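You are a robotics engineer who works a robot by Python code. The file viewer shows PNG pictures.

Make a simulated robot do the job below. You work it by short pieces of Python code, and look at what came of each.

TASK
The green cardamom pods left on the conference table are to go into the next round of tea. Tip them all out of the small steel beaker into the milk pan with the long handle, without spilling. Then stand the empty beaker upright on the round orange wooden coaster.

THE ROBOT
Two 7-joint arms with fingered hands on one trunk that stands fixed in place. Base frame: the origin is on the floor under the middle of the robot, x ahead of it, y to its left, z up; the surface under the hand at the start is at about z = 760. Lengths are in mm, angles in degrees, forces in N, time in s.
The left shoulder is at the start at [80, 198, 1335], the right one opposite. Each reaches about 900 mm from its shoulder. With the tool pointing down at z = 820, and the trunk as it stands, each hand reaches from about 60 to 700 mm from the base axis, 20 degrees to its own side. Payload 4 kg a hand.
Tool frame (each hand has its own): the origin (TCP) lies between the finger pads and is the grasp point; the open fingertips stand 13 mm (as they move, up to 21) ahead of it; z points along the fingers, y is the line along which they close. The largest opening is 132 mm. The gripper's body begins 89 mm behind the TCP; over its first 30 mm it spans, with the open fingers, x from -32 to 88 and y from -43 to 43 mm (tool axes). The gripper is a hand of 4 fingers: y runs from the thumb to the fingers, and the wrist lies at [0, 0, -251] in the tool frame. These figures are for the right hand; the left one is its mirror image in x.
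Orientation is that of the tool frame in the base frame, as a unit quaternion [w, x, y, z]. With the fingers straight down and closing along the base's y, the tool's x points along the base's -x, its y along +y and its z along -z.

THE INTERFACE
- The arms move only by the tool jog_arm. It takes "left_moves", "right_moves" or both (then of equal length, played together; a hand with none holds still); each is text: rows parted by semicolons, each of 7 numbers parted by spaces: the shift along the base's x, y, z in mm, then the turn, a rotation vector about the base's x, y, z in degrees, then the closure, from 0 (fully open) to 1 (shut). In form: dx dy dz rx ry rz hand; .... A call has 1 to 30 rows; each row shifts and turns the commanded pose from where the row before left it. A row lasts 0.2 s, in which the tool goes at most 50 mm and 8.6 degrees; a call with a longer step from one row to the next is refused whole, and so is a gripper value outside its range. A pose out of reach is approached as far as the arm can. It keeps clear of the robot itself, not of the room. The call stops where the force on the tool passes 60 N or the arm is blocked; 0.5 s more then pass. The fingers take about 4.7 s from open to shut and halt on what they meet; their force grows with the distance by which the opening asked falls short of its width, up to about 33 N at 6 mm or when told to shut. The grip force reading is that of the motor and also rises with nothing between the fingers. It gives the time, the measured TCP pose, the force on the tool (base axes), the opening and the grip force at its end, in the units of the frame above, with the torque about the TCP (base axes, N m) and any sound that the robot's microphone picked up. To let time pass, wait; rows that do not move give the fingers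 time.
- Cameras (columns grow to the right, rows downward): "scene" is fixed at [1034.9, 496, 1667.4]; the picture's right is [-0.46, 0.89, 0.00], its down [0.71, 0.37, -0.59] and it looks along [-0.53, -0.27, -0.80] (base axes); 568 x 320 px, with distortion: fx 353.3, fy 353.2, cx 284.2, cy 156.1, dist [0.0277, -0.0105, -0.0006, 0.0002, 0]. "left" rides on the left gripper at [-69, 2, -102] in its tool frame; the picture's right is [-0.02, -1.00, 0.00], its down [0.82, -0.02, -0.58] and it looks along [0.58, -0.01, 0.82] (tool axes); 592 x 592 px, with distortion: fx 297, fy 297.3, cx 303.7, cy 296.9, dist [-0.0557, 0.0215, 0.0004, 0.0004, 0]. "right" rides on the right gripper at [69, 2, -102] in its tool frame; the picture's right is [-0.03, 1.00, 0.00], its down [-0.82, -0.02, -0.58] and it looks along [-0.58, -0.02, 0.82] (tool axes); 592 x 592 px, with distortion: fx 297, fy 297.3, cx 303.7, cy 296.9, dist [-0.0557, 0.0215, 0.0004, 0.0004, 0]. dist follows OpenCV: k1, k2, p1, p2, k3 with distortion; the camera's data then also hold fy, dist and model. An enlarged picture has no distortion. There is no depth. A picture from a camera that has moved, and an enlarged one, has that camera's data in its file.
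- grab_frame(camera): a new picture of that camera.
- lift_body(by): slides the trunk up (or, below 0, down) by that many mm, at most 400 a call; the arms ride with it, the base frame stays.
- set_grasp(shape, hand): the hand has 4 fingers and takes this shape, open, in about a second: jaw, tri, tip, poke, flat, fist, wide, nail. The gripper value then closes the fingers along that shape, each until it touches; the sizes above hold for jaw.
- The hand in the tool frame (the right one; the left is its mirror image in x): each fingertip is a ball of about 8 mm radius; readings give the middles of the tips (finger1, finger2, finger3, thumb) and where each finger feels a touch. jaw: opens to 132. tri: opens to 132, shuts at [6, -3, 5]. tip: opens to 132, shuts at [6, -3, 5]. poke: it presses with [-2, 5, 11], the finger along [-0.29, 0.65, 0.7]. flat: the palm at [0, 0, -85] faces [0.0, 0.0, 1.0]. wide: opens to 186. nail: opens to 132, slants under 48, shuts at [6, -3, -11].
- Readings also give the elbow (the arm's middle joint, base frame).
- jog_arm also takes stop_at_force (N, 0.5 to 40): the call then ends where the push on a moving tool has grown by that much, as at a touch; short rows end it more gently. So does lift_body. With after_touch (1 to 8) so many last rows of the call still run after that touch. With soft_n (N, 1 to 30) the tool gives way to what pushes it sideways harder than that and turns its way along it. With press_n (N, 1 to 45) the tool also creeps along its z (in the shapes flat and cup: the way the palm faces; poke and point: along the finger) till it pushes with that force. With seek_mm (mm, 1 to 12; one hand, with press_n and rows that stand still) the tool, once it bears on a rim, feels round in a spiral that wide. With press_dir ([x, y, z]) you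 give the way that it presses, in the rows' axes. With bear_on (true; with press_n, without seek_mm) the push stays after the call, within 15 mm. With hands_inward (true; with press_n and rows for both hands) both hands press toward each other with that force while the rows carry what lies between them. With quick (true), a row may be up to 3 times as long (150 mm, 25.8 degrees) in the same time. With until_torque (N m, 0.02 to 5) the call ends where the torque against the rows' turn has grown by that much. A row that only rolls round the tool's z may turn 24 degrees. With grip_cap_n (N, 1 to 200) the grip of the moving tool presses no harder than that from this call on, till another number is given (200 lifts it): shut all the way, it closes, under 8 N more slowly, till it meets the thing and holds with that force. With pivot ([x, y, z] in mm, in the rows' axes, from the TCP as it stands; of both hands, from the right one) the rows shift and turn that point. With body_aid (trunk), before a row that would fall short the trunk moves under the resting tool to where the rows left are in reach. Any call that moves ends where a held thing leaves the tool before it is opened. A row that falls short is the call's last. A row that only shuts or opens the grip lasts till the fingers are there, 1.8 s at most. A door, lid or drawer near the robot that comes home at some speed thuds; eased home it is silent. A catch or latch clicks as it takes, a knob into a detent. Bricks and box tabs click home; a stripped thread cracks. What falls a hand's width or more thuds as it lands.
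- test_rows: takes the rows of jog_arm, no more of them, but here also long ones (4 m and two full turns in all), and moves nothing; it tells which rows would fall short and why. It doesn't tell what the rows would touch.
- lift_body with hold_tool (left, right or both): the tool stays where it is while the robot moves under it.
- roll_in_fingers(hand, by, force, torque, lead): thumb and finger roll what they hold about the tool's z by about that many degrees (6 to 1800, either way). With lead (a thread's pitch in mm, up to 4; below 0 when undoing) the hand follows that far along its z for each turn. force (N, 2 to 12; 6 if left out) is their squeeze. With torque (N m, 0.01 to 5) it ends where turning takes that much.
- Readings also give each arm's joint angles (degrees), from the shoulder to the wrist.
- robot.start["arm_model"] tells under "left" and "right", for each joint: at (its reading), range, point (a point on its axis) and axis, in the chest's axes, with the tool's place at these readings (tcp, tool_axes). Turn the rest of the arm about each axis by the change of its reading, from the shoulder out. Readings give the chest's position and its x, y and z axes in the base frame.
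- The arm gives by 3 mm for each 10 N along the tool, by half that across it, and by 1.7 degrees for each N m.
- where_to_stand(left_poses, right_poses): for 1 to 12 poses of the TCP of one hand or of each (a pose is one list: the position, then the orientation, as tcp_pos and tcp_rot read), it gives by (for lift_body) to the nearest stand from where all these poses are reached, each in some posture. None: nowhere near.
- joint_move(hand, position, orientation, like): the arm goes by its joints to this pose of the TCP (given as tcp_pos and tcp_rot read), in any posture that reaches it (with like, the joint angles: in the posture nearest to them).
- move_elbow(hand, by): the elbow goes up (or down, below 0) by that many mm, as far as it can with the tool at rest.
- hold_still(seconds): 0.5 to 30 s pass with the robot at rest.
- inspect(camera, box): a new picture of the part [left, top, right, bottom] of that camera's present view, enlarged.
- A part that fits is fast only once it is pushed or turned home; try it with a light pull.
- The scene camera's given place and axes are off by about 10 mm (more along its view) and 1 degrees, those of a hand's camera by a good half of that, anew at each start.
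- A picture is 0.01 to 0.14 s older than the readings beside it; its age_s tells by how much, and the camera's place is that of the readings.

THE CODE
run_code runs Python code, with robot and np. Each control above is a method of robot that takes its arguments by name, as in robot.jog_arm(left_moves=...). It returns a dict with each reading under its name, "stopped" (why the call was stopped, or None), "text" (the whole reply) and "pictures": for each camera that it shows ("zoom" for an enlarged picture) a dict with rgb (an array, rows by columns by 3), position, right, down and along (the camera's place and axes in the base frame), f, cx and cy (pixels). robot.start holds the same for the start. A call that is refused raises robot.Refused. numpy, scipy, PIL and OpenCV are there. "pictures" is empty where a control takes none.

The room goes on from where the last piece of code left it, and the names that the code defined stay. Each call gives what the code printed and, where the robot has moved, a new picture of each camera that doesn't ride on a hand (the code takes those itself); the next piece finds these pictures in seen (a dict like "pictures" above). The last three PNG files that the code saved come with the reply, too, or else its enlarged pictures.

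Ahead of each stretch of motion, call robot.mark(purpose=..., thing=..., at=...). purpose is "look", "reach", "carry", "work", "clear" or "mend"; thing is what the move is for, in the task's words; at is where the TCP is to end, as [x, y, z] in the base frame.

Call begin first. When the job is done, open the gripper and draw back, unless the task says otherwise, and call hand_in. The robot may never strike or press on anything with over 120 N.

Request:
begin()

```text
The code runs in /workdir/runs/start0.
time_s: 0.0
left_tcp_pos: [549.1, 359.2, 1067.5]
left_tcp_rot: [0.0, 0.0, 1.0, 0.0]
left_force: [0.0, -0.3, 0.4]
left_torque: [-0.05, 0.0, 0.0]
left_opening: 132.0
left_grip_force: 0.0
left_shape: jaw
left_fingertips: [[-17.8, 73.7, 4.6], [17.8, 73.7, 4.8], [17.4, -73.8, 5.1], [-17.6, -74.4, 5.8]]
left_joint angles: [19.1, 12.7, 87.7, 12.4, 59.7, -147.5, 130.7]
left_elbow: [266.8, 261.9, 1237.6]
right_tcp_pos: [628.9, -89.9, 1068.3]
right_tcp_rot: [-0.001, 0.0, 1.0, -0.001]
right_force: [0.2, 0.6, -0.8]
right_torque: [0.04, 0.0, 0.02]
right_opening: 131.9
right_grip_force: 0.1
right_shape: jaw
right_fingertips: [[19.1, 74.4, 4.8], [-17.7, 74.4, 4.9], [-17.6, -73.6, 4.4], [17.8, -73.5, 5.7]]
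right_joint angles: [-11.1, 35.9, 45.2, 37.1, 105.4, 164.3, 26.5]
right_elbow: [343.2, -146.1, 1208.3]
trunk travel left (down, up): [-745.0, 95.0]
chest position: [4.7, 1.7, 1335.7]
chest axes: [[1.0, 0.0, -0.0032], [0.0, 1.0, -0.0008], [0.0032, 0.0008, 1.0]]
at 0 s; pictures: scene
```

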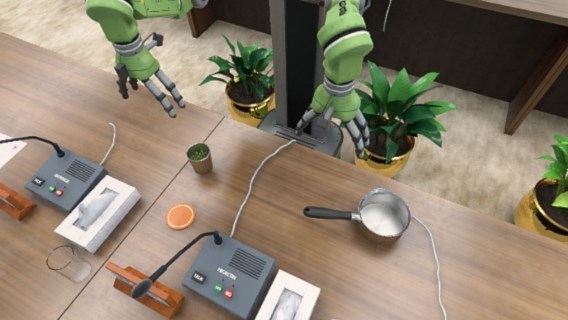

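```python
from PIL import Image
import json
print(robot.start.keys())
print(robot.start['arm_model'])
p=robot.start['pictures']['scene']
print({k:v for k,v in p.items() if k!='rgb'})
def save(p,name,s=1):
    im=Image.fromarray(np.asarray(p['rgb']).astype(np.uint8))
    if s!=1: im=im.resize((int(im.width*s),int(im.height*s)),Image.LANCZOS)
    im.save(name)
L0=robot.grab_frame(camera='left')['pictures']['left']
R0=robot.grab_frame(camera='right')['pictures']['right']
S0=p
save(L0,'l0.png',1.5);save(R0,'r0.png',1.5);save(p,'s0.png',2.5)
for q in (L0,R0): print({k:v for k,v in q.items() if k!='rgb'})
```

```text
dict_keys(['stopped', 'text', 'time_s', 'left_tcp_pos', 'left_tcp_rot', 'left_force', 'left_torque', 'left_opening', 'left_grip_force', 'left_shape', 'left_fingertips', 'left_joint angles', 'left_elbow', 'right_tcp_pos', 'right_tcp_rot', 'right_force', 'right_torque', 'right_opening', 'right_grip_force', 'right_shape', 'right_fingertips', 'right_joint angles', 'right_elbow', 'trunk travel left (down, up)', 'chest position', 'chest axes', 'pictures', 'arm_model'])
{'left': {'at': [19.06, 12.69, 87.69, 12.36, 59.75, -147.53, 130.67], 'range': [[-107.0, 107.0], [-66.0, 124.0], [-26.0, 95.0], [2.0, 147.0], [-164.0, 164.0], [-164.0, 164.0], [-172.0, 172.0]], 'point': [[75.4, 196.4, 100.6], [75.7, 196.5, 0.5], [111.1, 208.6, -163.2], [260.9, 260.4, -97.0], [359.2, 294.4, -92.1], [539.8, 356.8, -11.3], [540.3, 357.0, -81.3]], 'axis': [[-0.0032, -0.0008, 1.0], [0.3266, -0.9452, 0.0003], [0.3266, -0.9452, 0.0003], [0.3266, -0.9452, 0.0003], [-0.8705, -0.3009, -0.3895], [-0.5684, -0.6578, 0.4942], [-0.0071, -0.0029, 1.0]], 'slides': [False, False, False, False, False, False, False], 'tcp': [541.6, 357.5, -262.6], 'tool_axes': [[-1.0, 0.0008, -0.0071], [0.0008, 1.0, 0.0029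], [0.0071, 0.0029, -1.0]]}, 'right': {'at': [-11.09, 35.94, 45.21, 37.11, 105.42, 164.26, 26.52], 'range': [[-107.0, 107.0], [-66.0, 124.0], [-26.0, 95.0], [2.0, 147.0], [-164.0, 164.0], [-164.0, 164.0], [-172.0, 172.0]], 'point': [[75.4, -198.7, 100.3], [75.7, -198.6, 0.2], [172.9, -179.5, -135.4], [341.2, -146.6, -125.1], [442.3, -126.8, -110.2], [621.3, -91.7, -11.4], [621.7, -91.6, -81.4]], 'axis': [[0.0032, 0.0008, -1.0], [0.1923, -0.9813, -0.0002], [0.1923, -0.9813, -0.0002], [0.1923, -0.9813, -0.0002], [0.8628, 0.169, 0.4765], [0.7775, 0.3871, -0.4955], [0.0055, 0.0009, -1.0]], 'slides': [False, False, False, False, False, False, False], 'tcp': [622.6, -91.5, -262.7], 'tool_axes': [[-1.0, 0.0, -0.0055], [0.0, 1.0, 0.0009], [0.0055, 0.0009, -1.0]]}}
{'position': array([1034.9,  496. , 1667.4]), 'right': array([-0.4583,  0.8888,  0.    ]), 'down': array([ 0.7148,  0.3686, -0.5944]), 'along': array([-0.5283, -0.2724, -0.8042]), 'f': 353.3, 'cx': 284.2, 'cy': 156.1, 'fy': 353.2, 'dist': array([ 0.0277, -0.0105, -0.0006,  0.0002,  0.    ]), 'model': 'radial', 'age_s': 0.102}
{'position': array([ 618. ,  361.1, 1169.2]), 'right': array([ 0.0234, -0.9997, -0.0015]), 'down': array([-0.8169, -0.02  ,  0.5764]), 'along': array([-0.5762, -0.0123, -0.8172]), 'f': 297.0, 'cx': 303.7, 'cy': 296.9, 'fy': 297.3, 'dist': array([-0.0557,  0.0215,  0.0004,  0.0004,  0.    ]), 'model': 'radial', 'age_s': 0.03}
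{'position': array([ 560.6,  -87. , 1171.1]), 'right': array([ 0.0257,  0.9997, -0.001 ]), 'down': array([ 0.8162, -0.0204,  0.5774]), 'along': array([ 0.5772, -0.0157, -0.8164]), 'f': 297.0, 'cx': 303.7, 'cy': 296.9, 'fy': 297.3, 'dist': array([-0.0557,  0.0215,  0.0004,  0.0004,  0.    ]), 'model': 'radial', 'age_s': 0.055}
at 0 s; pictures: l0.png, r0.png, s0.png
```

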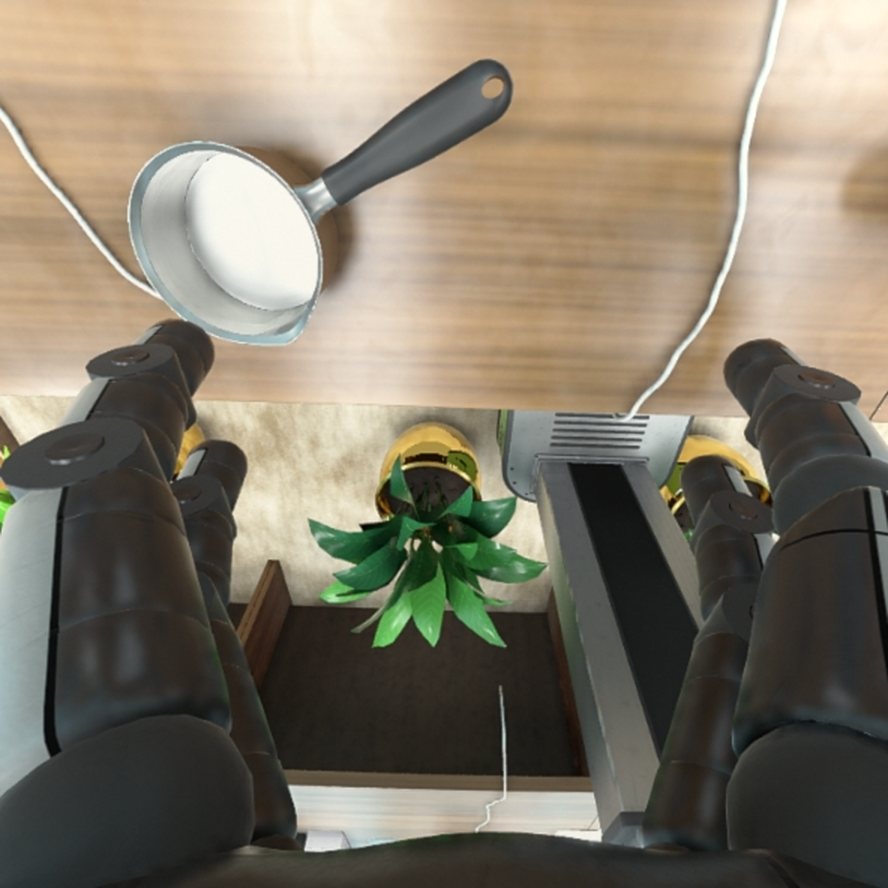

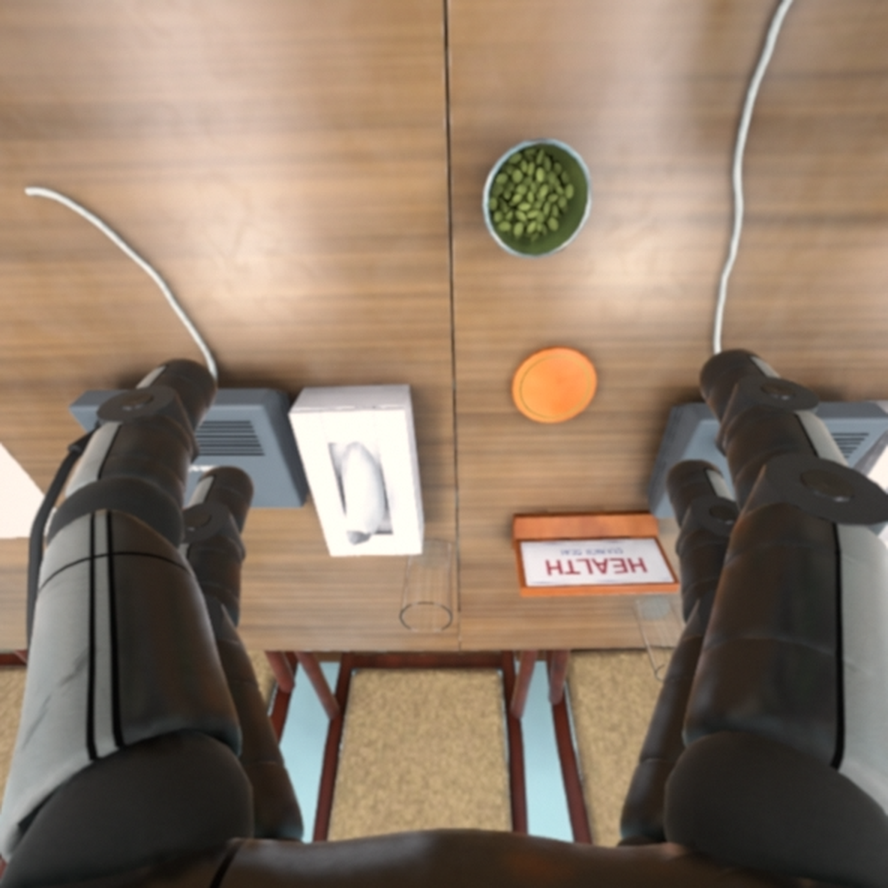

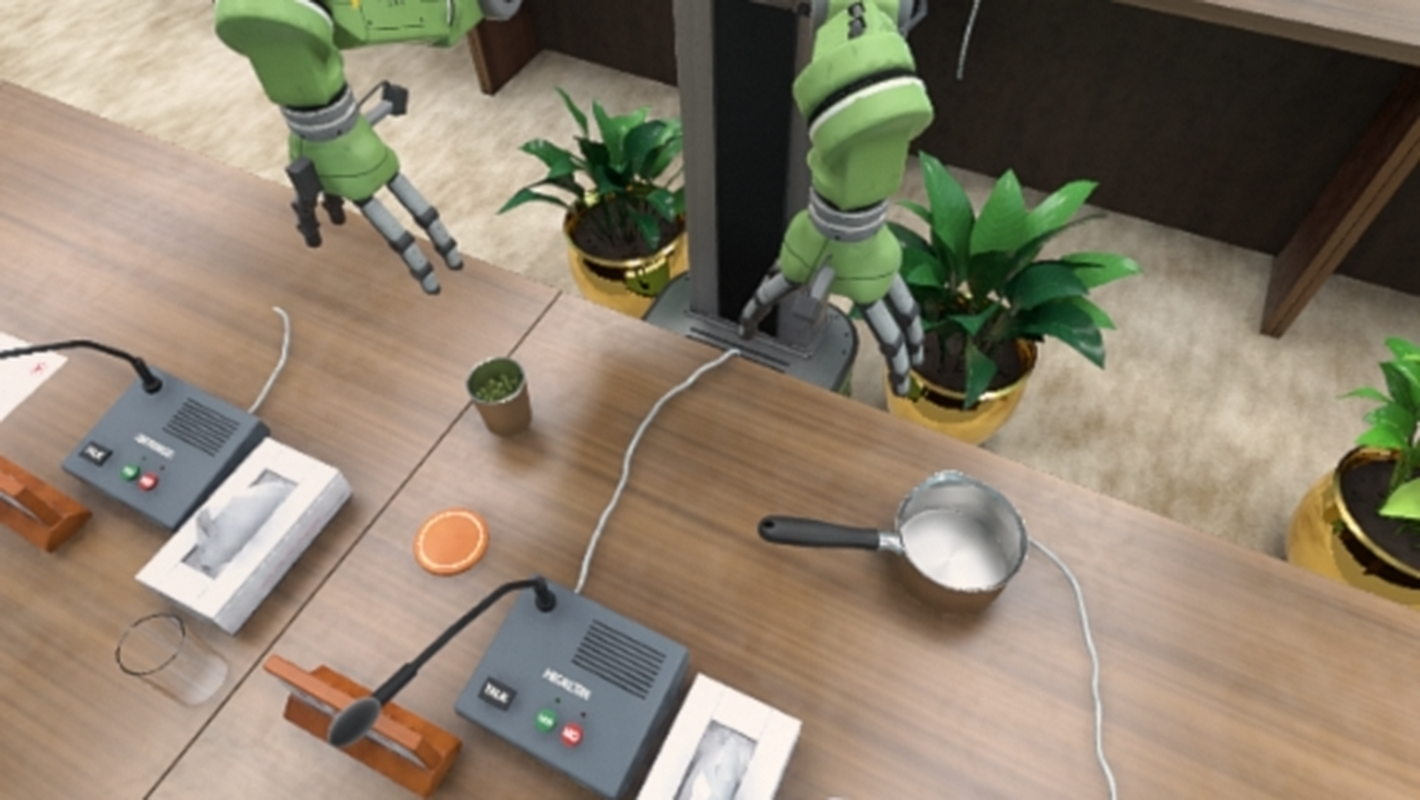

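```python
Zs1=robot.inspect(camera='scene',box=[160,125,240,205])['pictures']['zoom']
Zs2=robot.inspect(camera='scene',box=[295,160,425,260])['pictures']['zoom']
Zr1=robot.inspect(camera='right',box=[300,75,420,195])['pictures']['zoom']
for q in (Zs1,Zs2,Zr1): print(q['rgb'].shape,{k:v for k,v in q.items() if k!='rgb'})
save(Zs1,'a.png');save(Zs2,'b.png');save(Zr1,'c.png')
```

```text
(319, 568, 3) {'position': array([1034.9,  496. , 1667.4]), 'right': array([-0.4583,  0.8888,  0.    ]), 'down': array([ 0.7148,  0.3686, -0.5944]), 'along': array([-0.5283, -0.2724, -0.8042]), 'f': 1409.2, 'cx': 619.0, 'cy': 124.0, 'age_s': 0.102}
(319, 568, 3) {'position': array([1034.9,  496. , 1667.4]), 'right': array([-0.4583,  0.8888,  0.    ]), 'down': array([ 0.7148,  0.3686, -0.5944]), 'along': array([-0.5283, -0.2724, -0.8042]), 'f': 1129.1, 'cx': 42.7, 'cy': -12.5, 'age_s': 0.102}
(592, 592, 3) {'position': array([ 560.6,  -87. , 1171.1]), 'right': array([ 0.0257,  0.9997, -0.001 ]), 'down': array([ 0.8162, -0.0204,  0.5774]), 'along': array([ 0.5772, -0.0157, -0.8164]), 'f': 1393.4, 'cx': 24.0, 'cy': 1072.9, 'age_s': 0.055}
at 0 s; pictures: a.png, b.png, c.png
```

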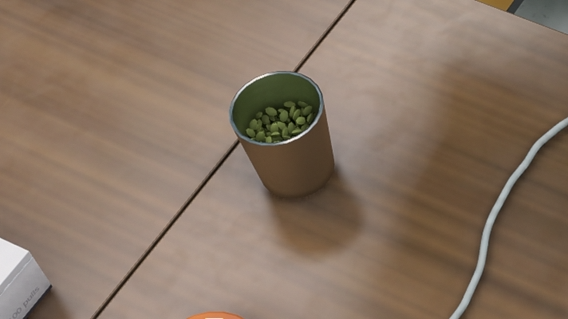

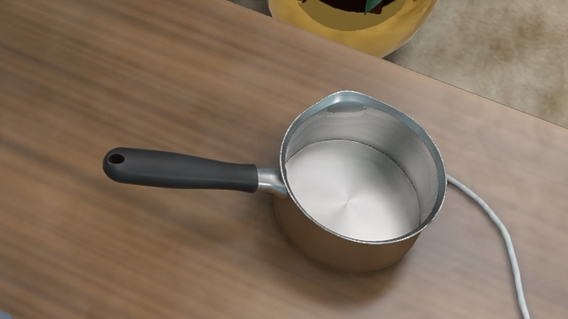

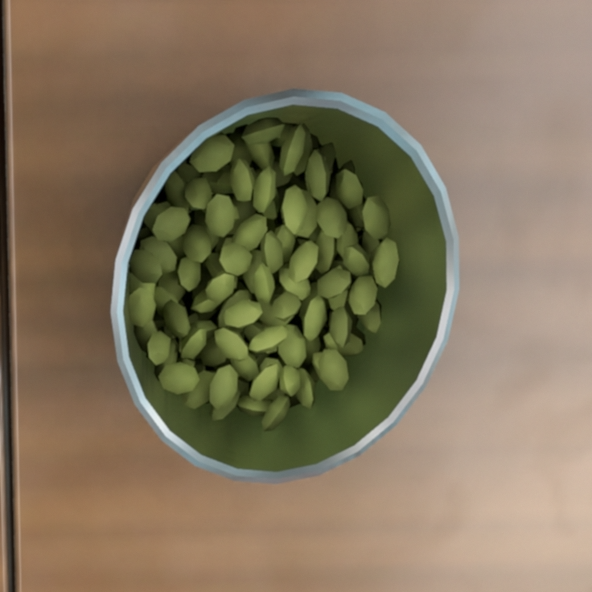

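```python
import cv2
from scipy.optimize import least_squares
from scipy.spatial.transform import Rotation as Rot
def ray(p,u,v):
    f=p['f'];fy=p.get('fy',f)
    if 'dist' in p and p['dist'] is not None:
        K=np.array([[f,0,p['cx']],[0,fy,p['cy']],[0,0,1.]])
        x,y=cv2.undistortPoints(np.array([[[u,v]]],float),K,np.array(p['dist'],float))[0,0]
    else: x=(u-p['cx'])/f;y=(v-p['cy'])/fy
    d=x*np.array(p['right'])+y*np.array(p['down'])+np.array(p['along'])
    return np.array(p['position'],float),d/np.linalg.norm(d)
def onz(p,u,v,z):
    o,d=ray(p,u,v);return o+d*(z-o[2])/d[2]
def proj(p,X):
    X=np.atleast_2d(X)-np.array(p['position'])
    c=np.stack([X@p['right'],X@p['down'],X@p['along']],1)
    x=c[:,0]/c[:,2];y=c[:,1]/c[:,2]
    if 'dist' in p and p['dist'] is not None:
        k1,k2,p1,p2,k3=p['dist'];r=x*x+y*y;g=1+k1*r+k2*r*r+k3*r**3
        x,y=x*g+2*p1*x*y+p2*(r+2*x*x),y*g+p1*(r+2*y*y)+2*p2*x*y
    return np.stack([p['f']*x+p['cx'],p.get('fy',p['f'])*y+p['cy']],1)
def tri(*obs):
    A=np.zeros((3,3));b=np.zeros(3);rs=[]
    for p,u,v in obs:
        o,d=ray(p,u,v);M=np.eye(3)-np.outer(d,d);A+=M;b+=M@o;rs.append((o,M))
    X=np.linalg.solve(A,b)
    return X,[float(np.linalg.norm(M@(X-o))) for o,M in rs]
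Zl1=robot.inspect(camera='left',box=[70,70,250,250])['pictures']['zoom']
Zr2=robot.inspect(camera='right',box=[320,205,420,305])['pictures']['zoom']
Zs3=robot.inspect(camera='scene',box=[140,135,230,235])['pictures']['zoom']
save(Zl1,'a.png',1.5);save(Zr2,'b.png',1.5);save(Zs3,'c.png',2)
```

```text
at 0 s; pictures: a.png, b.png, c.png
```

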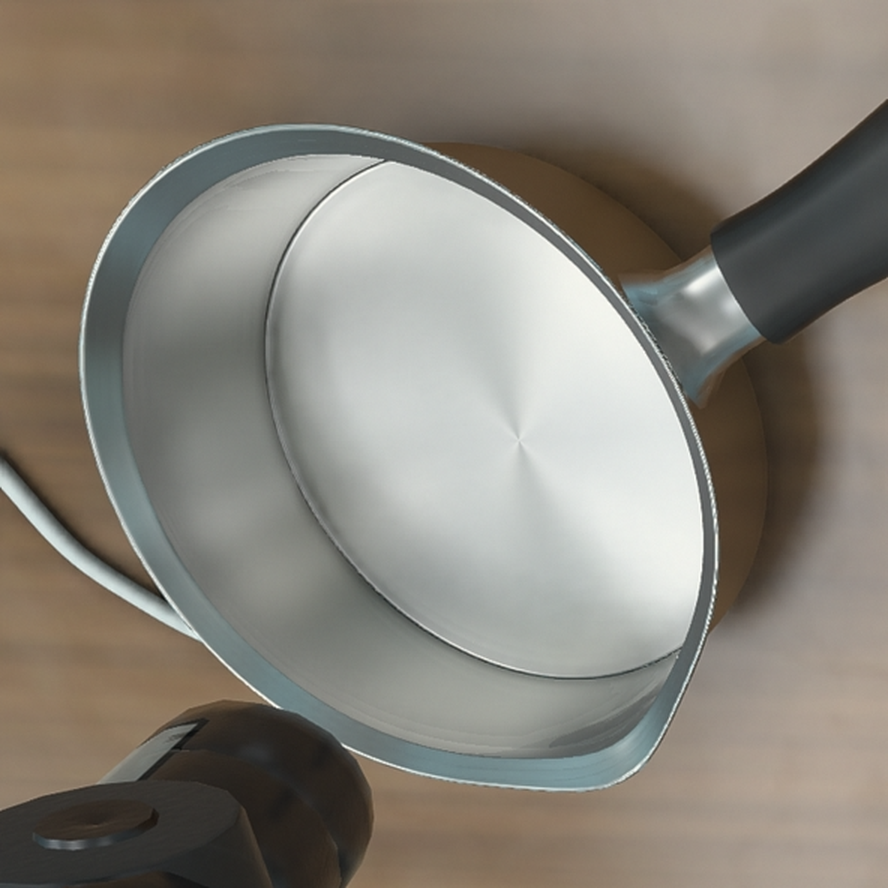

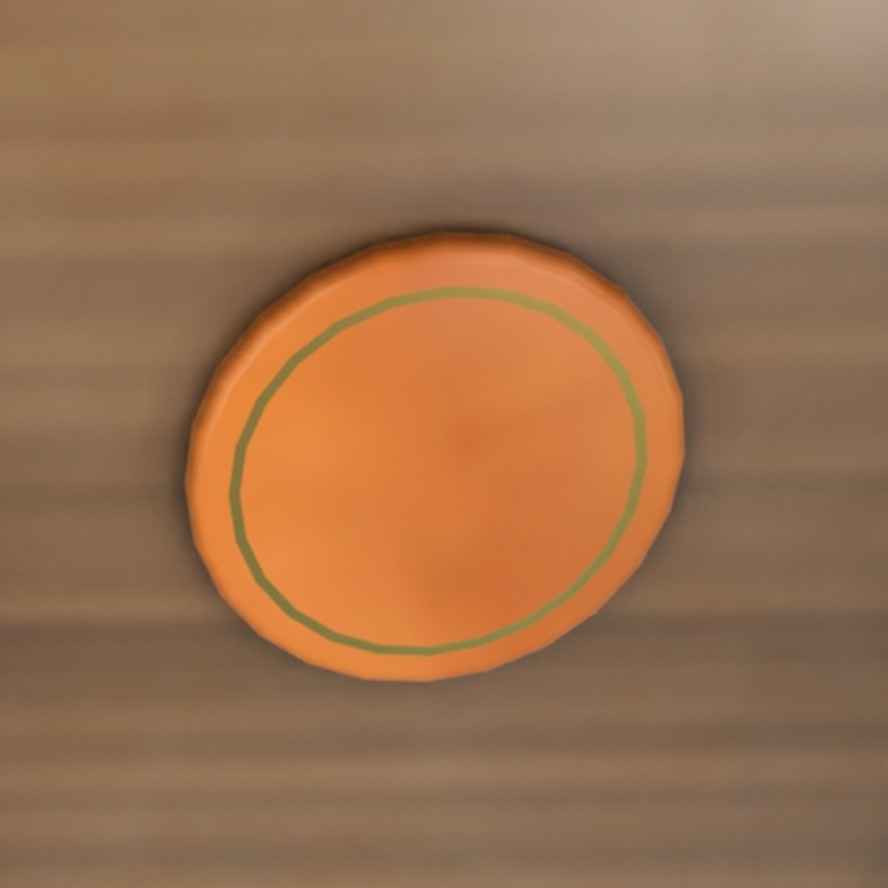

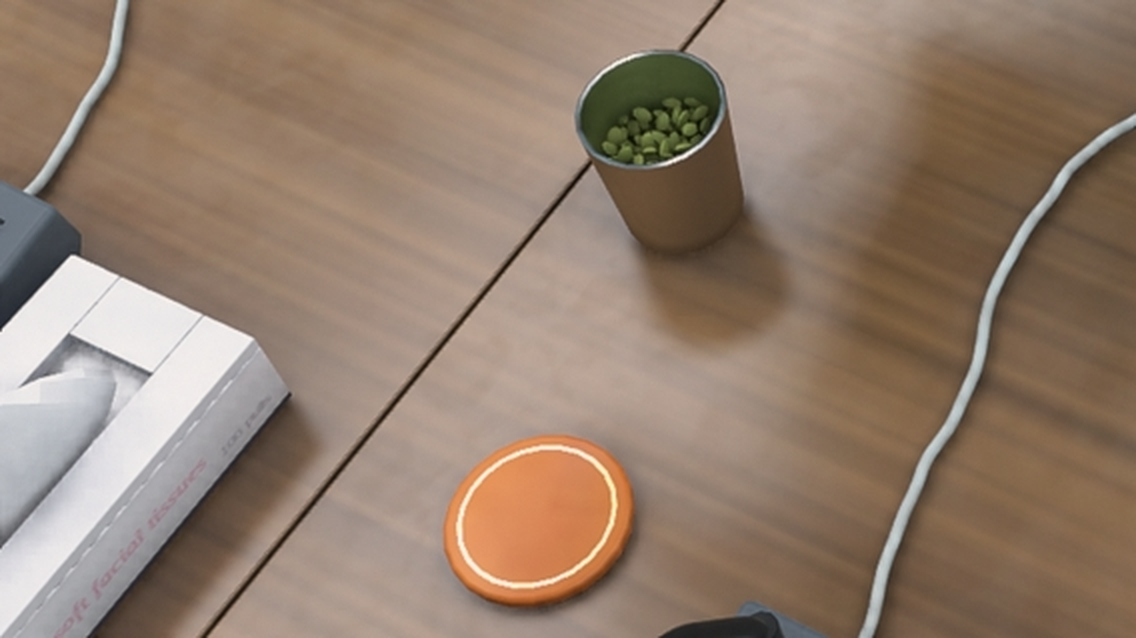

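```python
def circ(P):
    A=np.c_[2*P[:,:2],np.ones(len(P))];s=np.linalg.lstsq(A,(P[:,:2]**2).sum(1),rcond=None)[0]
    r=np.sqrt(s[2]+s[0]**2+s[1]**2);return np.round([s[0],s[1],r,np.std(np.hypot(P[:,0]-s[0],P[:,1]-s[1]))],1)
def cz(p,pts,z,s=1): return circ(np.array([onz(p,u/s,v/s,z) for u,v in pts]))
bk_r=[(300,89),(345,94),(386,111),(420,143),(446,187),(459,240),(457,290),(444,345),(419,391),(378,440),(325,472),(275,483),(222,476),(178,455),(142,418),(119,368),(111,312),(115,262),(131,209),(161,163),(200,126),(248,99)]
bk_s=[(230,112),(237,93),(255,78),(283,71),(305,75),(320,88),(324,103),(317,123),(298,138),(270,146),(248,142),(234,129)]
for z in (820,830,840,850,860): print(z,cz(Zr1,bk_r,z),cz(Zs1,bk_s,z))
co_r=[(455,292),(555,312),(625,380),(641,460),(610,550),(525,625),(430,650),(335,636),(262,580),(235,495),(262,402),(340,326)]
co_s=[(550,447),(595,461),(616,500),(602,548),(565,576),(525,586),(480,573),(459,535),(475,487),(510,458)]
for z in (760,765,770): print(z,cz(Zr2,co_r,z,1.5),cz(Zs3,co_s,z,2))
pan_l=[(300,124),(200,146),(120,215),(80,340),(100,470),(160,592),(260,695),(400,768),(718,550),(695,420),(620,288),(520,197),(420,145)]
pan_s=[(280,160),(287,132),(303,112),(400,111),(430,137),(447,180),(437,214),(410,237),(375,244),(335,234),(300,207),(285,183)]
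for z in (820,830,840,850,860): print(z,cz(Zl1,pan_l,z,1.5),cz(Zs2,pan_s,z))
print('pan bottom centre',tri((Zl1,519/1.5,440/1.5),(Zs2,349,201)))
print('handle hole',tri((L0,492/1.5,87/1.5),(Zs2,117,158)))
print('cable end',tri((R0,27/1.5,191/1.5),(S0,276/2.5,309/2.5)))
print('cable end2',tri((L0,628/1.5,416/1.5),(S0,736/2.5,351/2.5)))
bb=[(265,186),(275,194),(290,197),(310,193),(325,183),(333,168)]
print(cz(Zs1,bb,760))
for u,v in [(0,82),(560,291),(890,412),(1419,612)]: print('edge',onz(S0,u/2.5,v/2.5,760))
for u,v in [(0,395),(400,406),(880,421)]: print('edge',onz(L0,u/1.5,v/1.5,760))
```

```text
820 [ 6.005e+02 -3.090e+01  3.830e+01  2.000e-01] [ 5.828e+02 -2.740e+01  3.530e+01  4.000e-01]
830 [ 5.993e+02 -3.250e+01  3.720e+01  2.000e-01] [ 5.881e+02 -2.130e+01  3.490e+01  4.000e-01]
840 [ 5.982e+02 -3.410e+01  3.610e+01  2.000e-01] [ 5.935e+02 -1.510e+01  3.450e+01  4.000e-01]
850 [ 5.97e+02 -3.57e+01  3.51e+01  2.00e-01] [ 5.988e+02 -8.900e+00  3.410e+01  4.000e-01]
860 [ 5.959e+02 -3.730e+01  3.400e+01  2.000e-01] [ 6.041e+02 -2.700e+00  3.370e+01  4.000e-01]
760 [7.808e+02 1.000e+01 3.580e+01 1.000e-01] [7.606e+02 2.400e+01 3.420e+01 4.000e-01]
765 [7.782e+02 8.800e+00 3.530e+01 1.000e-01] [7.621e+02 2.660e+01 3.400e+01 3.000e-01]
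770 [7.755e+02 7.600e+00 3.490e+01 1.000e-01] [7.636e+02 2.920e+01 3.380e+01 3.000e-01]
820 [5.432e+02 5.307e+02 7.100e+01 2.000e-01] [5.216e+02 5.321e+02 6.820e+01 3.000e-01]
830 [5.453e+02 5.259e+02 6.900e+01 2.000e-01] [5.276e+02 5.317e+02 6.740e+01 3.000e-01]
840 [5.475e+02 5.210e+02 6.690e+01 2.000e-01] [5.337e+02 5.313e+02 6.650e+01 3.000e-01]
850 [5.496e+02 5.161e+02 6.490e+01 2.000e-01] [5.397e+02 5.308e+02 6.570e+01 3.000e-01]
860 [5.518e+02 5.113e+02 6.290e+01 2.000e-01] [5.458e+02 5.304e+02 6.490e+01 3.000e-01]
pan bottom centre (array([541.67425923, 526.79283858, 779.69149477]), [9.322577029688848, 9.322577029688746])
handle hole (array([639.38187015, 349.98266133, 880.48766711]), [6.77225341322682, 6.772253413226818])
cable end (array([ 581.83833531, -428.96907421,  752.802491  ]), [15.648261612845085, 15.648261612845015])
cable end2 (array([437.48125712, 220.53781713, 862.04678634]), [3.8341657647459644, 3.8341657647460563])
[ 5.912e+02 -1.700e+01  2.880e+01  2.000e-01]
edge [  414.04252299 -1172.98763225   760.        ]
edge [382.137701   -76.18976383 760.        ]
edge [365.88448784 404.1154867  760.        ]
edge [354.61772783 993.68955479 760.        ]
edge [384.11701508 848.1583301  760.        ]
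edge [379.00730488 414.99352596 760.        ]
edge [ 374.49134256 -117.48422074  760.        ]
at 0 s; pictures: none, as the robot has not moved
```

```python
np.set_printoptions(suppress=True,precision=2,linewidth=150)
Zs4=robot.inspect(camera='scene',box=[105,60,205,125])['pictures']['zoom']
Zs5=robot.inspect(camera='scene',box=[280,100,390,165])['pictures']['zoom']
Zs6=robot.inspect(camera='scene',box=[90,205,290,320])['pictures']['zoom']
from PIL import ImageDraw
def Rq(q): return Rot.from_quat([q[1],q[2],q[3],q[0]])
def toq(R): 
    x,y,z,w=R.as_quat();return [float(w),float(x),float(y),float(z)]
def over(p,pts,name,s=2,col='red',rad=2):
    im=Image.fromarray(np.asarray(p['rgb']).astype(np.uint8));im=im.resize((int(im.width*s),int(im.height*s)),Image.LANCZOS)
    d=ImageDraw.Draw(im)
    for u,v in proj(p,pts): 
        u=(u+.5)*s-.5;v=(v+.5)*s-.5
        d.ellipse([u-rad,v-rad,u+rad,v+rad],fill=col)
    im.save(name)
st=robot.start
tipsR=Rq(st['right_tcp_rot']).apply(st['right_fingertips'])+st['right_tcp_pos']
tipsL=Rq(st['left_tcp_rot']).apply(st['left_fingertips'])+st['left_tcp_pos']
over(Zs4,tipsR,'a.png');over(Zs5,tipsL,'b.png');save(Zs6,'c.png',2)
print(proj(Zs4,tipsR)*2,proj(Zs5,tipsL)*2)
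```

```text
[[769.08 396.08]
 [673.77 493.95]
 [201.3  294.27]
 [301.07 212.71]] [[802.73 557.68]
 [858.28 443.23]
 [256.24 217.43]
 [187.76 320.49]]
at 0 s; pictures: a.png, b.png, c.png
```

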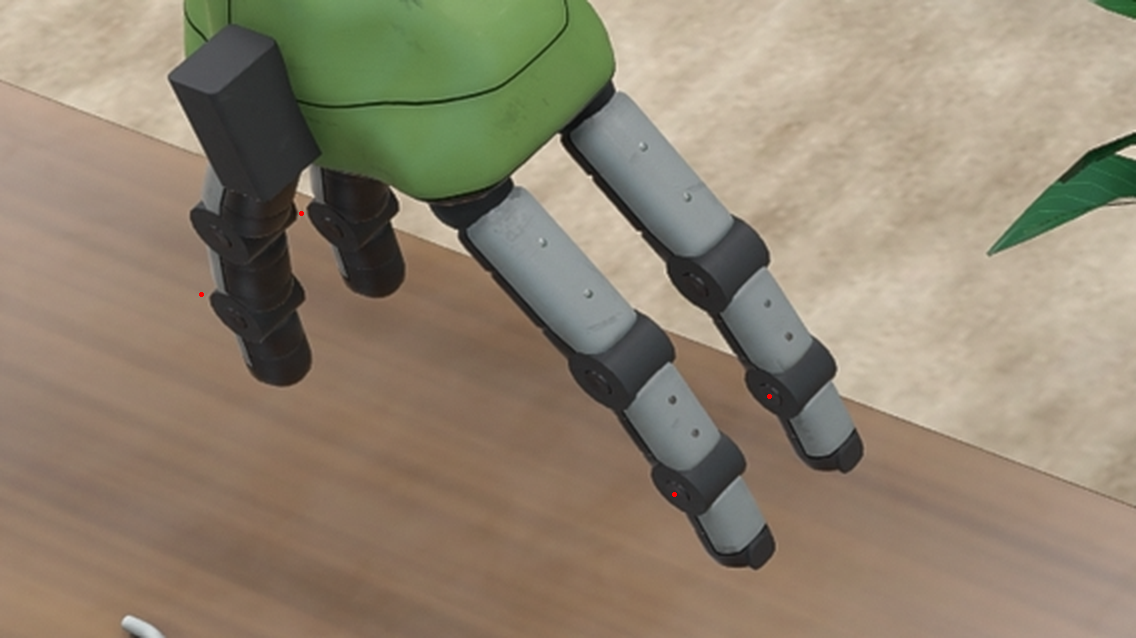

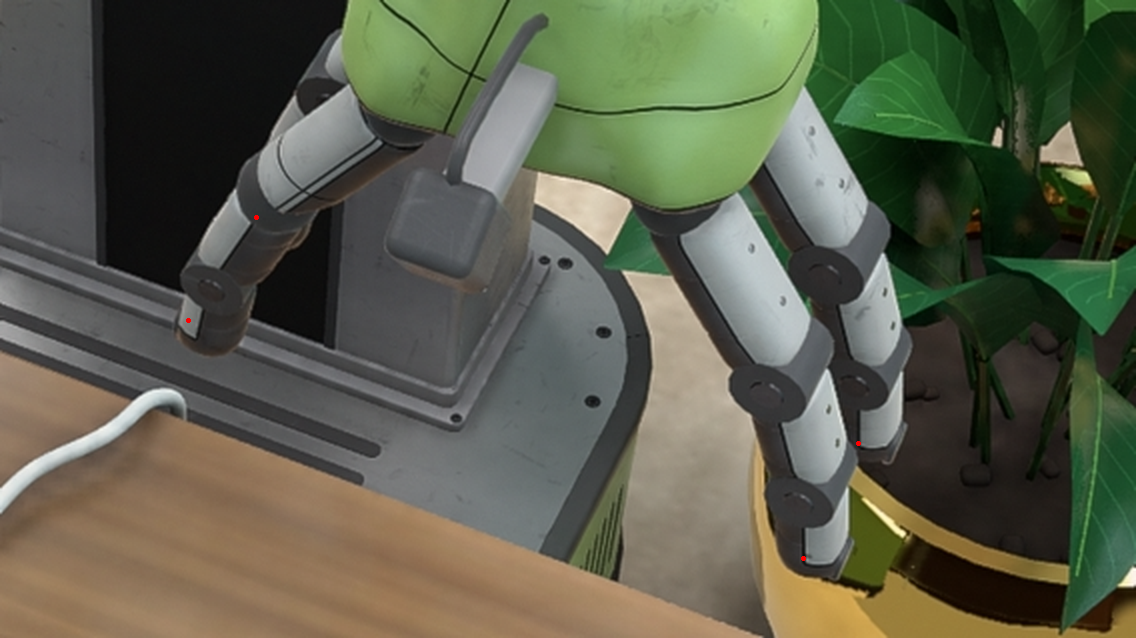

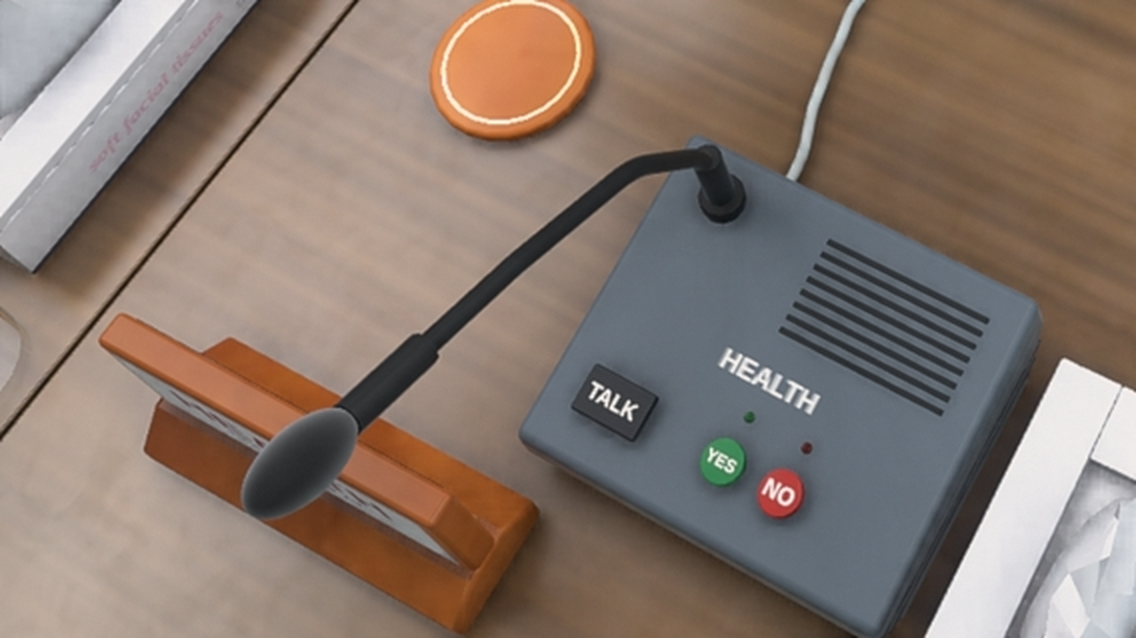

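```python
def adj(p,c):
    q=dict(p);M=np.stack([p['right'],p['down'],p['along']],1)
    q['position']=np.array(p['position'])+M@c[:3]
    M2=M@Rot.from_rotvec(np.radians(c[3:6])).as_matrix()
    q['right'],q['down'],q['along']=M2.T
    return q
def cres(p,pts,s,c):
    P=np.array([onz(p,u/s,v/s,c[2]) for u,v in pts]);return np.hypot(P[:,0]-c[0],P[:,1]-c[1])-c[3]
def pres(p,u,v,X):
    o,d=ray(p,u,v);e=X-o;return e-d*(e@d)
def res0(x):
    cs,cl,cr=x[:6],x[6:12],x[12:18];bk=x[18:22];co=x[22:26];pn=x[26:30];hh=x[30:33];ce=x[33:35];zt=x[35];rb=x[36];ed=x[37:39]
    r=[cs/[7,7,12,.8,.8,.8],cl/[4,4,6,.45,.45,.45],cr/[4,4,6,.45,.45,.45],[(zt-760)/4,(co[2]-zt-7)/2]]
    r+=[cres(adj(Zr1,cr),bk_r,1,bk)/.7,cres(adj(Zs1,cs),bk_s,1,bk)/1,cres(adj(Zr2,cr),co_r,1.5,co)/.5,cres(adj(Zs3,cs),co_s,2,co)/.8,
        cres(adj(Zl1,cl),pan_l,1.5,pn)/.6,cres(adj(Zs2,cs),pan_s,1,pn)/1,cres(adj(Zs1,cs),bb,1,[bk[0],bk[1],zt+1,rb])/1.5]
    B=np.array([pn[0],pn[1],zt+4])
    r+=[pres(adj(Zl1,cl),519/1.5,440/1.5,B)/1,pres(adj(Zs2,cs),349,201,B)/1.5,pres(adj(L0,cl),492/1.5,87/1.5,hh)/2,pres(adj(Zs2,cs),117,158,hh+[0,0,5])/2]
    C=np.array([*ce,zt+3]);r+=[pres(adj(R0,cr),27/1.5,191/1.5,C)/2,pres(adj(Zs4,cs),125/2,622/2,C)/2]
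    for (u,v),X in zip([(830,443),(738,540),(279,356),(376,268)],tipsR): r.append(pres(adj(Zs4,cs),u/2,v/2,X)/2)
    for (u,v),X in zip([(815,550),(872,438),(213,326)],tipsL[[0,1,3]]): r.append(pres(adj(Zs5,cs),u/2,v/2,X)/2)
    for p,c,u,v in [(Zs4,cs,0,40),(Zs4,cs,567,253),(Zs5,cs,0,176),(Zs5,cs,380,317),(L0,cl,0,395/1.5),(L0,cl,400/1.5,406/1.5),(L0,cl,880/1.5,421/1.5)]:
        P=onz(adj(p,c),u,v,zt);r.append([(P[0]-ed[0]-ed[1]*P[1]/1000)/2])
    return np.concatenate([np.ravel(a) for a in r])
x0=np.r_[np.zeros(18),597,-30,845,35,775,12,767,35,545,525,838,67,640,350,860,580,-430,760,29,378,0]
so=least_squares(res0,x0);x=so.x;sd=np.sqrt(np.diag(np.linalg.inv(so.jac.T@so.jac)))
print(so.cost)
for n,a,b in [('cs',0,6),('cl',6,12),('cr',12,18),('bk',18,22),('co',22,26),('pan',26,30),('hh',30,33),('rest',33,39)]: print(n,x[a:b],sd[a:b])
X0=x.copy()
cs=x[:6]
for n,u,v,z in [('unit corner',695,138,810),('unit corner2',1040,303,810),('unit fr',520,435,790),('mic base',722,203,810),('mic top',708,152,880),('mic top',708,152,900),('plate',225,338,780),('plate',535,505,780)]: print(n,onz(adj(Zs6,cs),u/2,v/2,z))
print(onz(adj(R0,x[12:18]),672/1.5,408/1.5,810), onz(adj(R0,x[12:18]),409/1.5,385/1.5,760))
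```

```text
12.34990160161097
cs [ -1.36   2.26 -24.45   0.25  -0.53   1.19] [4.43 4.03 3.26 0.28 0.29 0.16]
cl [-2.8   2.22  4.32 -0.13  0.03 -0.42] [2.18 2.43 3.3  0.32 0.35 0.21]
cr [-0.47 -2.58 -0.81  0.08  0.13 -0.29] [2.65 2.81 1.98 0.33 0.28 0.3 ]
bk [594.44 -35.17 842.49  35.74] [1.99 2.11 2.79 0.27]
co [770.55   7.43 771.08  34.75] [1.82 2.13 3.17 0.21]
pan [539.92 527.54 832.36  68.27] [2.68 1.99 3.16 0.49]
hh [637.49 345.54 857.93] [2.89 2.09 6.13]
rest [ 583.45 -437.64  763.57   29.34  376.6     0.84] [3.07 4.71 3.02 1.09 3.2  3.69]
unit corner [777.02 133.3  810.  ]
unit corner2 [775.8 320.5 810. ]
unit fr [927.19 134.14 790.  ]
mic base [799.28 163.25 810.  ]
mic top [801.93 171.69 880.  ]
mic top [808.09 179.9  900.  ]
plate [950.98 -22.34 780.  ]
plate [947.94 154.63 780.  ]
[772.68 111.88 810.  ] [ 770.32 -140.54  760.  ]
at 0 s; pictures: none, as the robot has not moved
```

```python
AM=st['arm_model']['left'];CH=np.array(st['chest position']);CA=np.array(st['chest axes']).T
def fk(q,allp=False):
    R=np.eye(3);t=np.zeros(3);pts=[]
    for i in range(7):
        a=np.array(AM['axis'][i]);a/=np.linalg.norm(a);p=np.array(AM['point'][i])
        pts.append(CA@(R@p+t)+CH)
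        Ri=Rot.from_rotvec(a*np.radians(q[i]-AM['at'][i])).as_matrix()
        t=R@(p-Ri@p)+t;R=R@Ri
    P=CA@(R@np.array(AM['tcp'])+t)+CH;M=CA@R@np.array(AM['tool_axes']).T
    return (P,Rot.from_matrix(M),np.array(pts)) if allp else (P,Rot.from_matrix(M))
rg=np.array(AM['range'])
def ik(P,R,q0):
    def f(q):
        p,r=fk(q);return np.r_[p-P,np.degrees((r*R.inv()).as_rotvec())*4,(q-q0)*0.05]
    s=least_squares(f,np.clip(q0,rg[:,0]+.01,rg[:,1]-.01),bounds=(rg[:,0],rg[:,1]));return s.x,np.linalg.norm(s.fun[:6])
def ori(psi,th,phi=0):
    a,b=np.radians([psi,th]);z=np.array([np.cos(b)*np.cos(a),np.cos(b)*np.sin(a),-np.sin(b)]);y=np.array([-np.sin(a),np.cos(a),0])
    return Rot.from_matrix(np.stack([np.cross(y,z),y,z],1))*Rot.from_rotvec([0,0,np.radians(phi)])
def rows_of(P0,R0_,poses):
    out=[];P=np.array(P0,float);R=R0_
    for p,r,g in poses:
        d=np.array(p)-P;w=np.degrees((r*R.inv()).as_rotvec());out.append(np.r_[d,w,g]);P=np.array(p,float);R=r
    return np.array(out)
def txt(rows): return '; '.join(' '.join('%.3f'%v for v in r) for r in rows)
P_=np.array(st['left_tcp_pos']);R_=Rq(st['left_tcp_rot'])
def sim(keys,q=None,P=None,R=None):
    q=np.array(AM['at']) if q is None else np.array(q);P=P_ if P is None else P;R=R_ if R is None else R
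    for p,r,g in keys:
        w=(r*R.inv()).as_rotvec();em=0;mx=0
        for s in np.linspace(0,1,11)[1:]:
            q2,e=ik(P+(np.array(p)-P)*s,Rot.from_rotvec(w*s)*R,q);em=max(em,e);mx=max(mx,abs(q2-q).max());q=q2
        P=np.array(p,float);R=r;print(P,q.round(0),round(em,1),round(mx,1))
print(ori(0,20,90).apply([-1,0,0]))
for psi in (-45,):
    z=ori(psi,20).apply([0,0,1]);G=np.array([594,-35,805])-z*8
    keys=[(G-z*100,ori(psi,20),0),(G,ori(psi,20),0),(G+[0,0,90],ori(psi,20),0),([545,590,920],ori(5,20),0),([545,580,900],ori(5,20,80),0),([560,560,915],ori(5,20,155),0),([545,580,920],ori(5,20,60),0),([600,300,940],ori(-20,20,0),0),([765,12,812],ori(psi,20),0)]
    sim(keys)
    print(robot.test_rows(left_moves=txt(rows_of(P_,R_,keys)))['text'])
```

```text
[ 0. -1.  0.]
[522.24  36.76 841.94] [  1. -28.  38.  68.  88. -52.  16.] 0.1 18.9
[588.68 -29.68 807.74] [-10.  -8.  27.  52.  91. -38.   7.] 0.0 2.4
[588.68 -29.68 897.74] [-10. -21.  46.  60.  74. -43.  31.] 0.0 2.8
[545. 590. 920.] [ 58.  -0.  40.  47.  85. -64.  27.] 0.0 8.8
[545. 580. 900.] [ 58.   4.  25.  57.  85. -63. -52.] 0.0 8.1
[560. 560. 915.] [  54.    5.   18.   68.   80.  -62. -120.] 0.0 6.8
[545. 580. 920.] [ 58.   1.  31.  57.  83. -64. -29.] 0.0 9.2
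[600. 300. 940.] [ 32. -23.  50.  66.  81. -65.  36.] 0.0 8.5
[765.  12. 812.] [ -3.  50. -12.  19. 109. -41. -17.] 25.7 23.1
left hand would fall short: row 9 (row 9: the arm is stretched; short by 38.0 mm and 3.0 degrees; the last pose is in reach with the trunk moved by -150.0 mm; with body_aid the robot looks for a place from which the rows are in reach)
left fingertips at the last pose, as now bent (base frame): [[823.0, 56.0, 829.0], [814.0, 65.0, 795.0], [710.0, -40.0, 795.0], [718.0, -49.0, 829.0]]
at 0 s; pictures: scene
```

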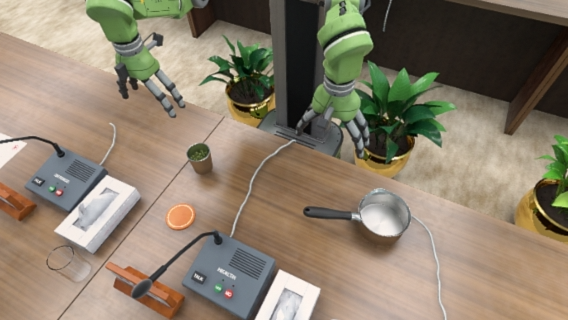

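```python
for th in (15,20,25,30):
  for pc in (-15,-25,-35):
    psi=-45
    z=ori(psi,th).apply([0,0,1]);G=np.array([594,-35,803])-z*8
    C=np.array([770,7,810])-ori(pc,th).apply([0,0,8])
    keys=[(G-z*100,ori(psi,th),0),(G,ori(psi,th),0),(G+[0,0,90],ori(psi,th),0),([545,590,920],ori(5,th),0),([545,580,900],ori(5,th,80),0),([560,560,915],ori(5,th,155),0),([545,580,920],ori(5,th,60),0),([600,300,940],ori(-20,th,0),0),(C+[-60,20,60],ori(pc,th),0),(C,ori(pc,th),0)]
    t=robot.test_rows(left_moves=txt(rows_of(P_,R_,keys)))['text'].split('\n')[0]
    q,e=ik(C,ori(pc,th),np.array([-10,30,10,30,110,-40,0.]))
    print(th,pc,q.round(0),round(e,1),t[:200])
```

```text
15 -15 [-14.  38. -12.  35. 164. -14. -68.] 17.0 left hand would fall short: row 10 (row 10: the arm is stretched; short by 7.0 mm and 0.0 degrees; the last pose is in reach with the trunk moved by -100.0 mm; with body_aid the robot looks for a plac
15 -25 [-11.  46. -12.  19. 153. -28. -55.] 8.7 left hand would fall short: row 10 (row 10: the arm is stretched; short by 11.0 mm and 0.0 degrees; the last pose is in reach with the trunk moved by -100.0 mm; with body_aid the robot looks for a pla
15 -35 [ -6.  47. -12.  19. 130. -36. -35.] 18.3 left hand would fall short: row 10 (row 10: the arm is stretched; short by 23.0 mm and 0.0 degrees; the last pose is in reach with the trunk moved by -150.0 mm; with body_aid the robot looks for a pla
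20 -15 [-15.  38. -11.  37. 164.  -7. -71.] 7.6 left hand would fall short: row 10 (row 10: the arm is stretched; short by 20.0 mm and 0.0 degrees; another posture of the arm reaches the last pose; with body_aid the robot looks for a place from whi
20 -25 [-11.  43.  -9.  23. 136. -21. -42.] 0.9 every row is in reach
20 -35 [ -6.  48. -12.  19. 120. -32. -27.] 10.1 left hand would fall short: row 10 (row 10: the arm is stretched; short by 9.0 mm and 0.0 degrees; the last pose is in reach with the trunk moved by -100.0 mm; with body_aid the robot looks for a plac
25 -15 [-16.  32.   5.  28. 100.   1. -10.] 0.1 every row is in reach
25 -25 [-11.  35.   5.  23. 100. -15.  -9.] 0.0 every row is in reach
25 -35 [ -7.  50. -11.  19. 107. -30. -16.] 3.4 left hand would fall short: row 10 (row 10: the arm is stretched; short by 5.0 mm and 0.0 degrees; another posture of the arm reaches the last pose; with body_aid the robot looks for a place from whic
30 -15 [-16.  31.  23.   6. 100.   1. -10.] 0.1 every row is in reach
30 -25 [-11.  35.  19.   6.  94. -14.  -4.] 0.1 every row is in reach
30 -35 [ -7.  46.  -1.  15.  91. -28.  -1.] 0.1 every row is in reach
at 0 s; pictures: scene
```

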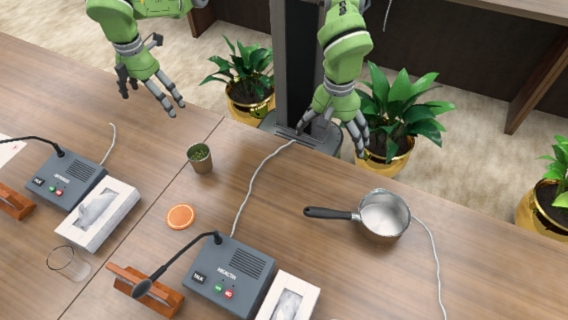

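```python
from scipy.spatial.transform import Slerp
def show(r,h='left'):
    print('t',r['time_s'],'stopped',r['stopped'])
    for k in ('tcp_pos','tcp_rot','force','torque','opening','grip_force','fingertips','joint angles','elbow'): print(' ',k,r.get(h+'_'+k))
    print('  chest',r.get('chest position'),'right',r.get('right_tcp_pos'))
    for l in r['text'].split('\n'):
        if any(w in l for w in ('sound','touch','feel','hear')): print('  >',l)
def ease(n):
    t=np.linspace(0,1,n+1)[1:];return (1-np.cos(np.pi*t))/2
def bez(pts,s):
    p=[np.array(a,float) for a in pts]
    while len(p)>1: p=[a*(1-s)+b*s for a,b in zip(p[:-1],p[1:])]
    return p[0]
cmd={}
def go(poses,**kw):
    rows=rows_of(cmd['P'],cmd['R'],poses)
    print('rows',len(rows),'max',np.linalg.norm(rows[:,:3],axis=1).max().round(1),np.linalg.norm(rows[:,3:6],axis=1).max().round(1))
    r=robot.jog_arm(left_moves=txt(rows),**kw)
    if r['stopped']: cmd['P']=np.array(r['left_tcp_pos']);cmd['R']=Rq(r['left_tcp_rot'])
    else: cmd['P']=np.array(poses[-1][0],float);cmd['R']=poses[-1][1]
    return r
TH=20;Rg=ori(-45,TH);zg=Rg.apply([0,0,1])
PRE=np.array([594,-35,803])-zg*95
robot.mark(purpose='reach',thing='small steel beaker',at=[float(v) for v in PRE.round()])
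r=robot.lift_body(by=-90);show(r)
CH=np.array(r['chest position']);CA=np.array(r['chest axes']).T
cmd['P']=np.array(r['left_tcp_pos']);cmd['R']=Rq(r['left_tcp_rot'])
w=(Rg*cmd['R'].inv()).as_rotvec()
poses=[(bez([cmd['P'],[500,200,930],PRE-zg*50,PRE],s),Rot.from_rotvec(w*s)*cmd['R'],0.2*s) for s in ease(18)]
t=robot.test_rows(left_moves=txt(rows_of(cmd['P'],cmd['R'],poses)))['text'];print(t)
if 'every row is in reach' in t:
    r=go(poses);show(r);print(cmd['P'],toq(cmd['R']))
    L1=robot.grab_frame(camera='left')['pictures']['left'];R1=robot.grab_frame(camera='right')['pictures']['right']
    save(L1,'a.png',1.5);save(R1,'b.png',1.5)
```

```text
t 1.6 stopped None
  tcp_pos [547.5, 357.8, 978.7]
  tcp_rot [0.0, 0.001, 1.0, 0.0]
  force [0.6, 0.2, 0.4]
  torque [0.0, 0.02, -0.01]
  opening 132.0
  grip_force 0.2
  fingertips [[-17.8, 73.7, 4.6], [17.8, 73.7, 4.8], [17.4, -73.8, 5.1], [-17.6, -74.4, 5.8]]
  joint angles [19.1, 12.5, 86.9, 13.7, 60.4, -148.3, 131.3]
  elbow [265.5, 262.4, 1147.3]
  chest [2.9, 1.5, 1246.6] right [629.6, -89.5, 979.6]
every row is in reach
left fingertips at the last pose, as now bent (base frame): [[590.0, 74.0, 851.0], [582.0, 82.0, 817.0], [477.0, -23.0, 817.0], [486.0, -31.0, 851.0]]
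rows 18 max 36.5 7.1
t 6.1 stopped None
  tcp_pos [531.2, 28.6, 835.6]
  tcp_rot [0.529, 0.313, 0.758, -0.218]
  force [0.4, -0.1, 0.0]
  torque [0.0, 0.0, -0.03]
  opening 106.2
  grip_force 0.1
  fingertips [[-17.7, 61.5, 4.5], [17.8, 61.4, 4.6], [18.7, -61.2, 5.1], [-18.1, -60.5, 6.7]]
  joint angles [-0.6, -35.1, 47.4, 79.7, 75.7, -56.7, 36.9]
  elbow [54.7, 198.3, 946.0]
  chest [4.2, 1.4, 1242.8] right [629.4, -91.0, 978.4]
[530.88  28.12 835.49] [0.5299155298754944, 0.3134759159373913, 0.7567978077333786, -0.21949819938655474]
at 6 s; pictures: scene, a.png, b.png
```

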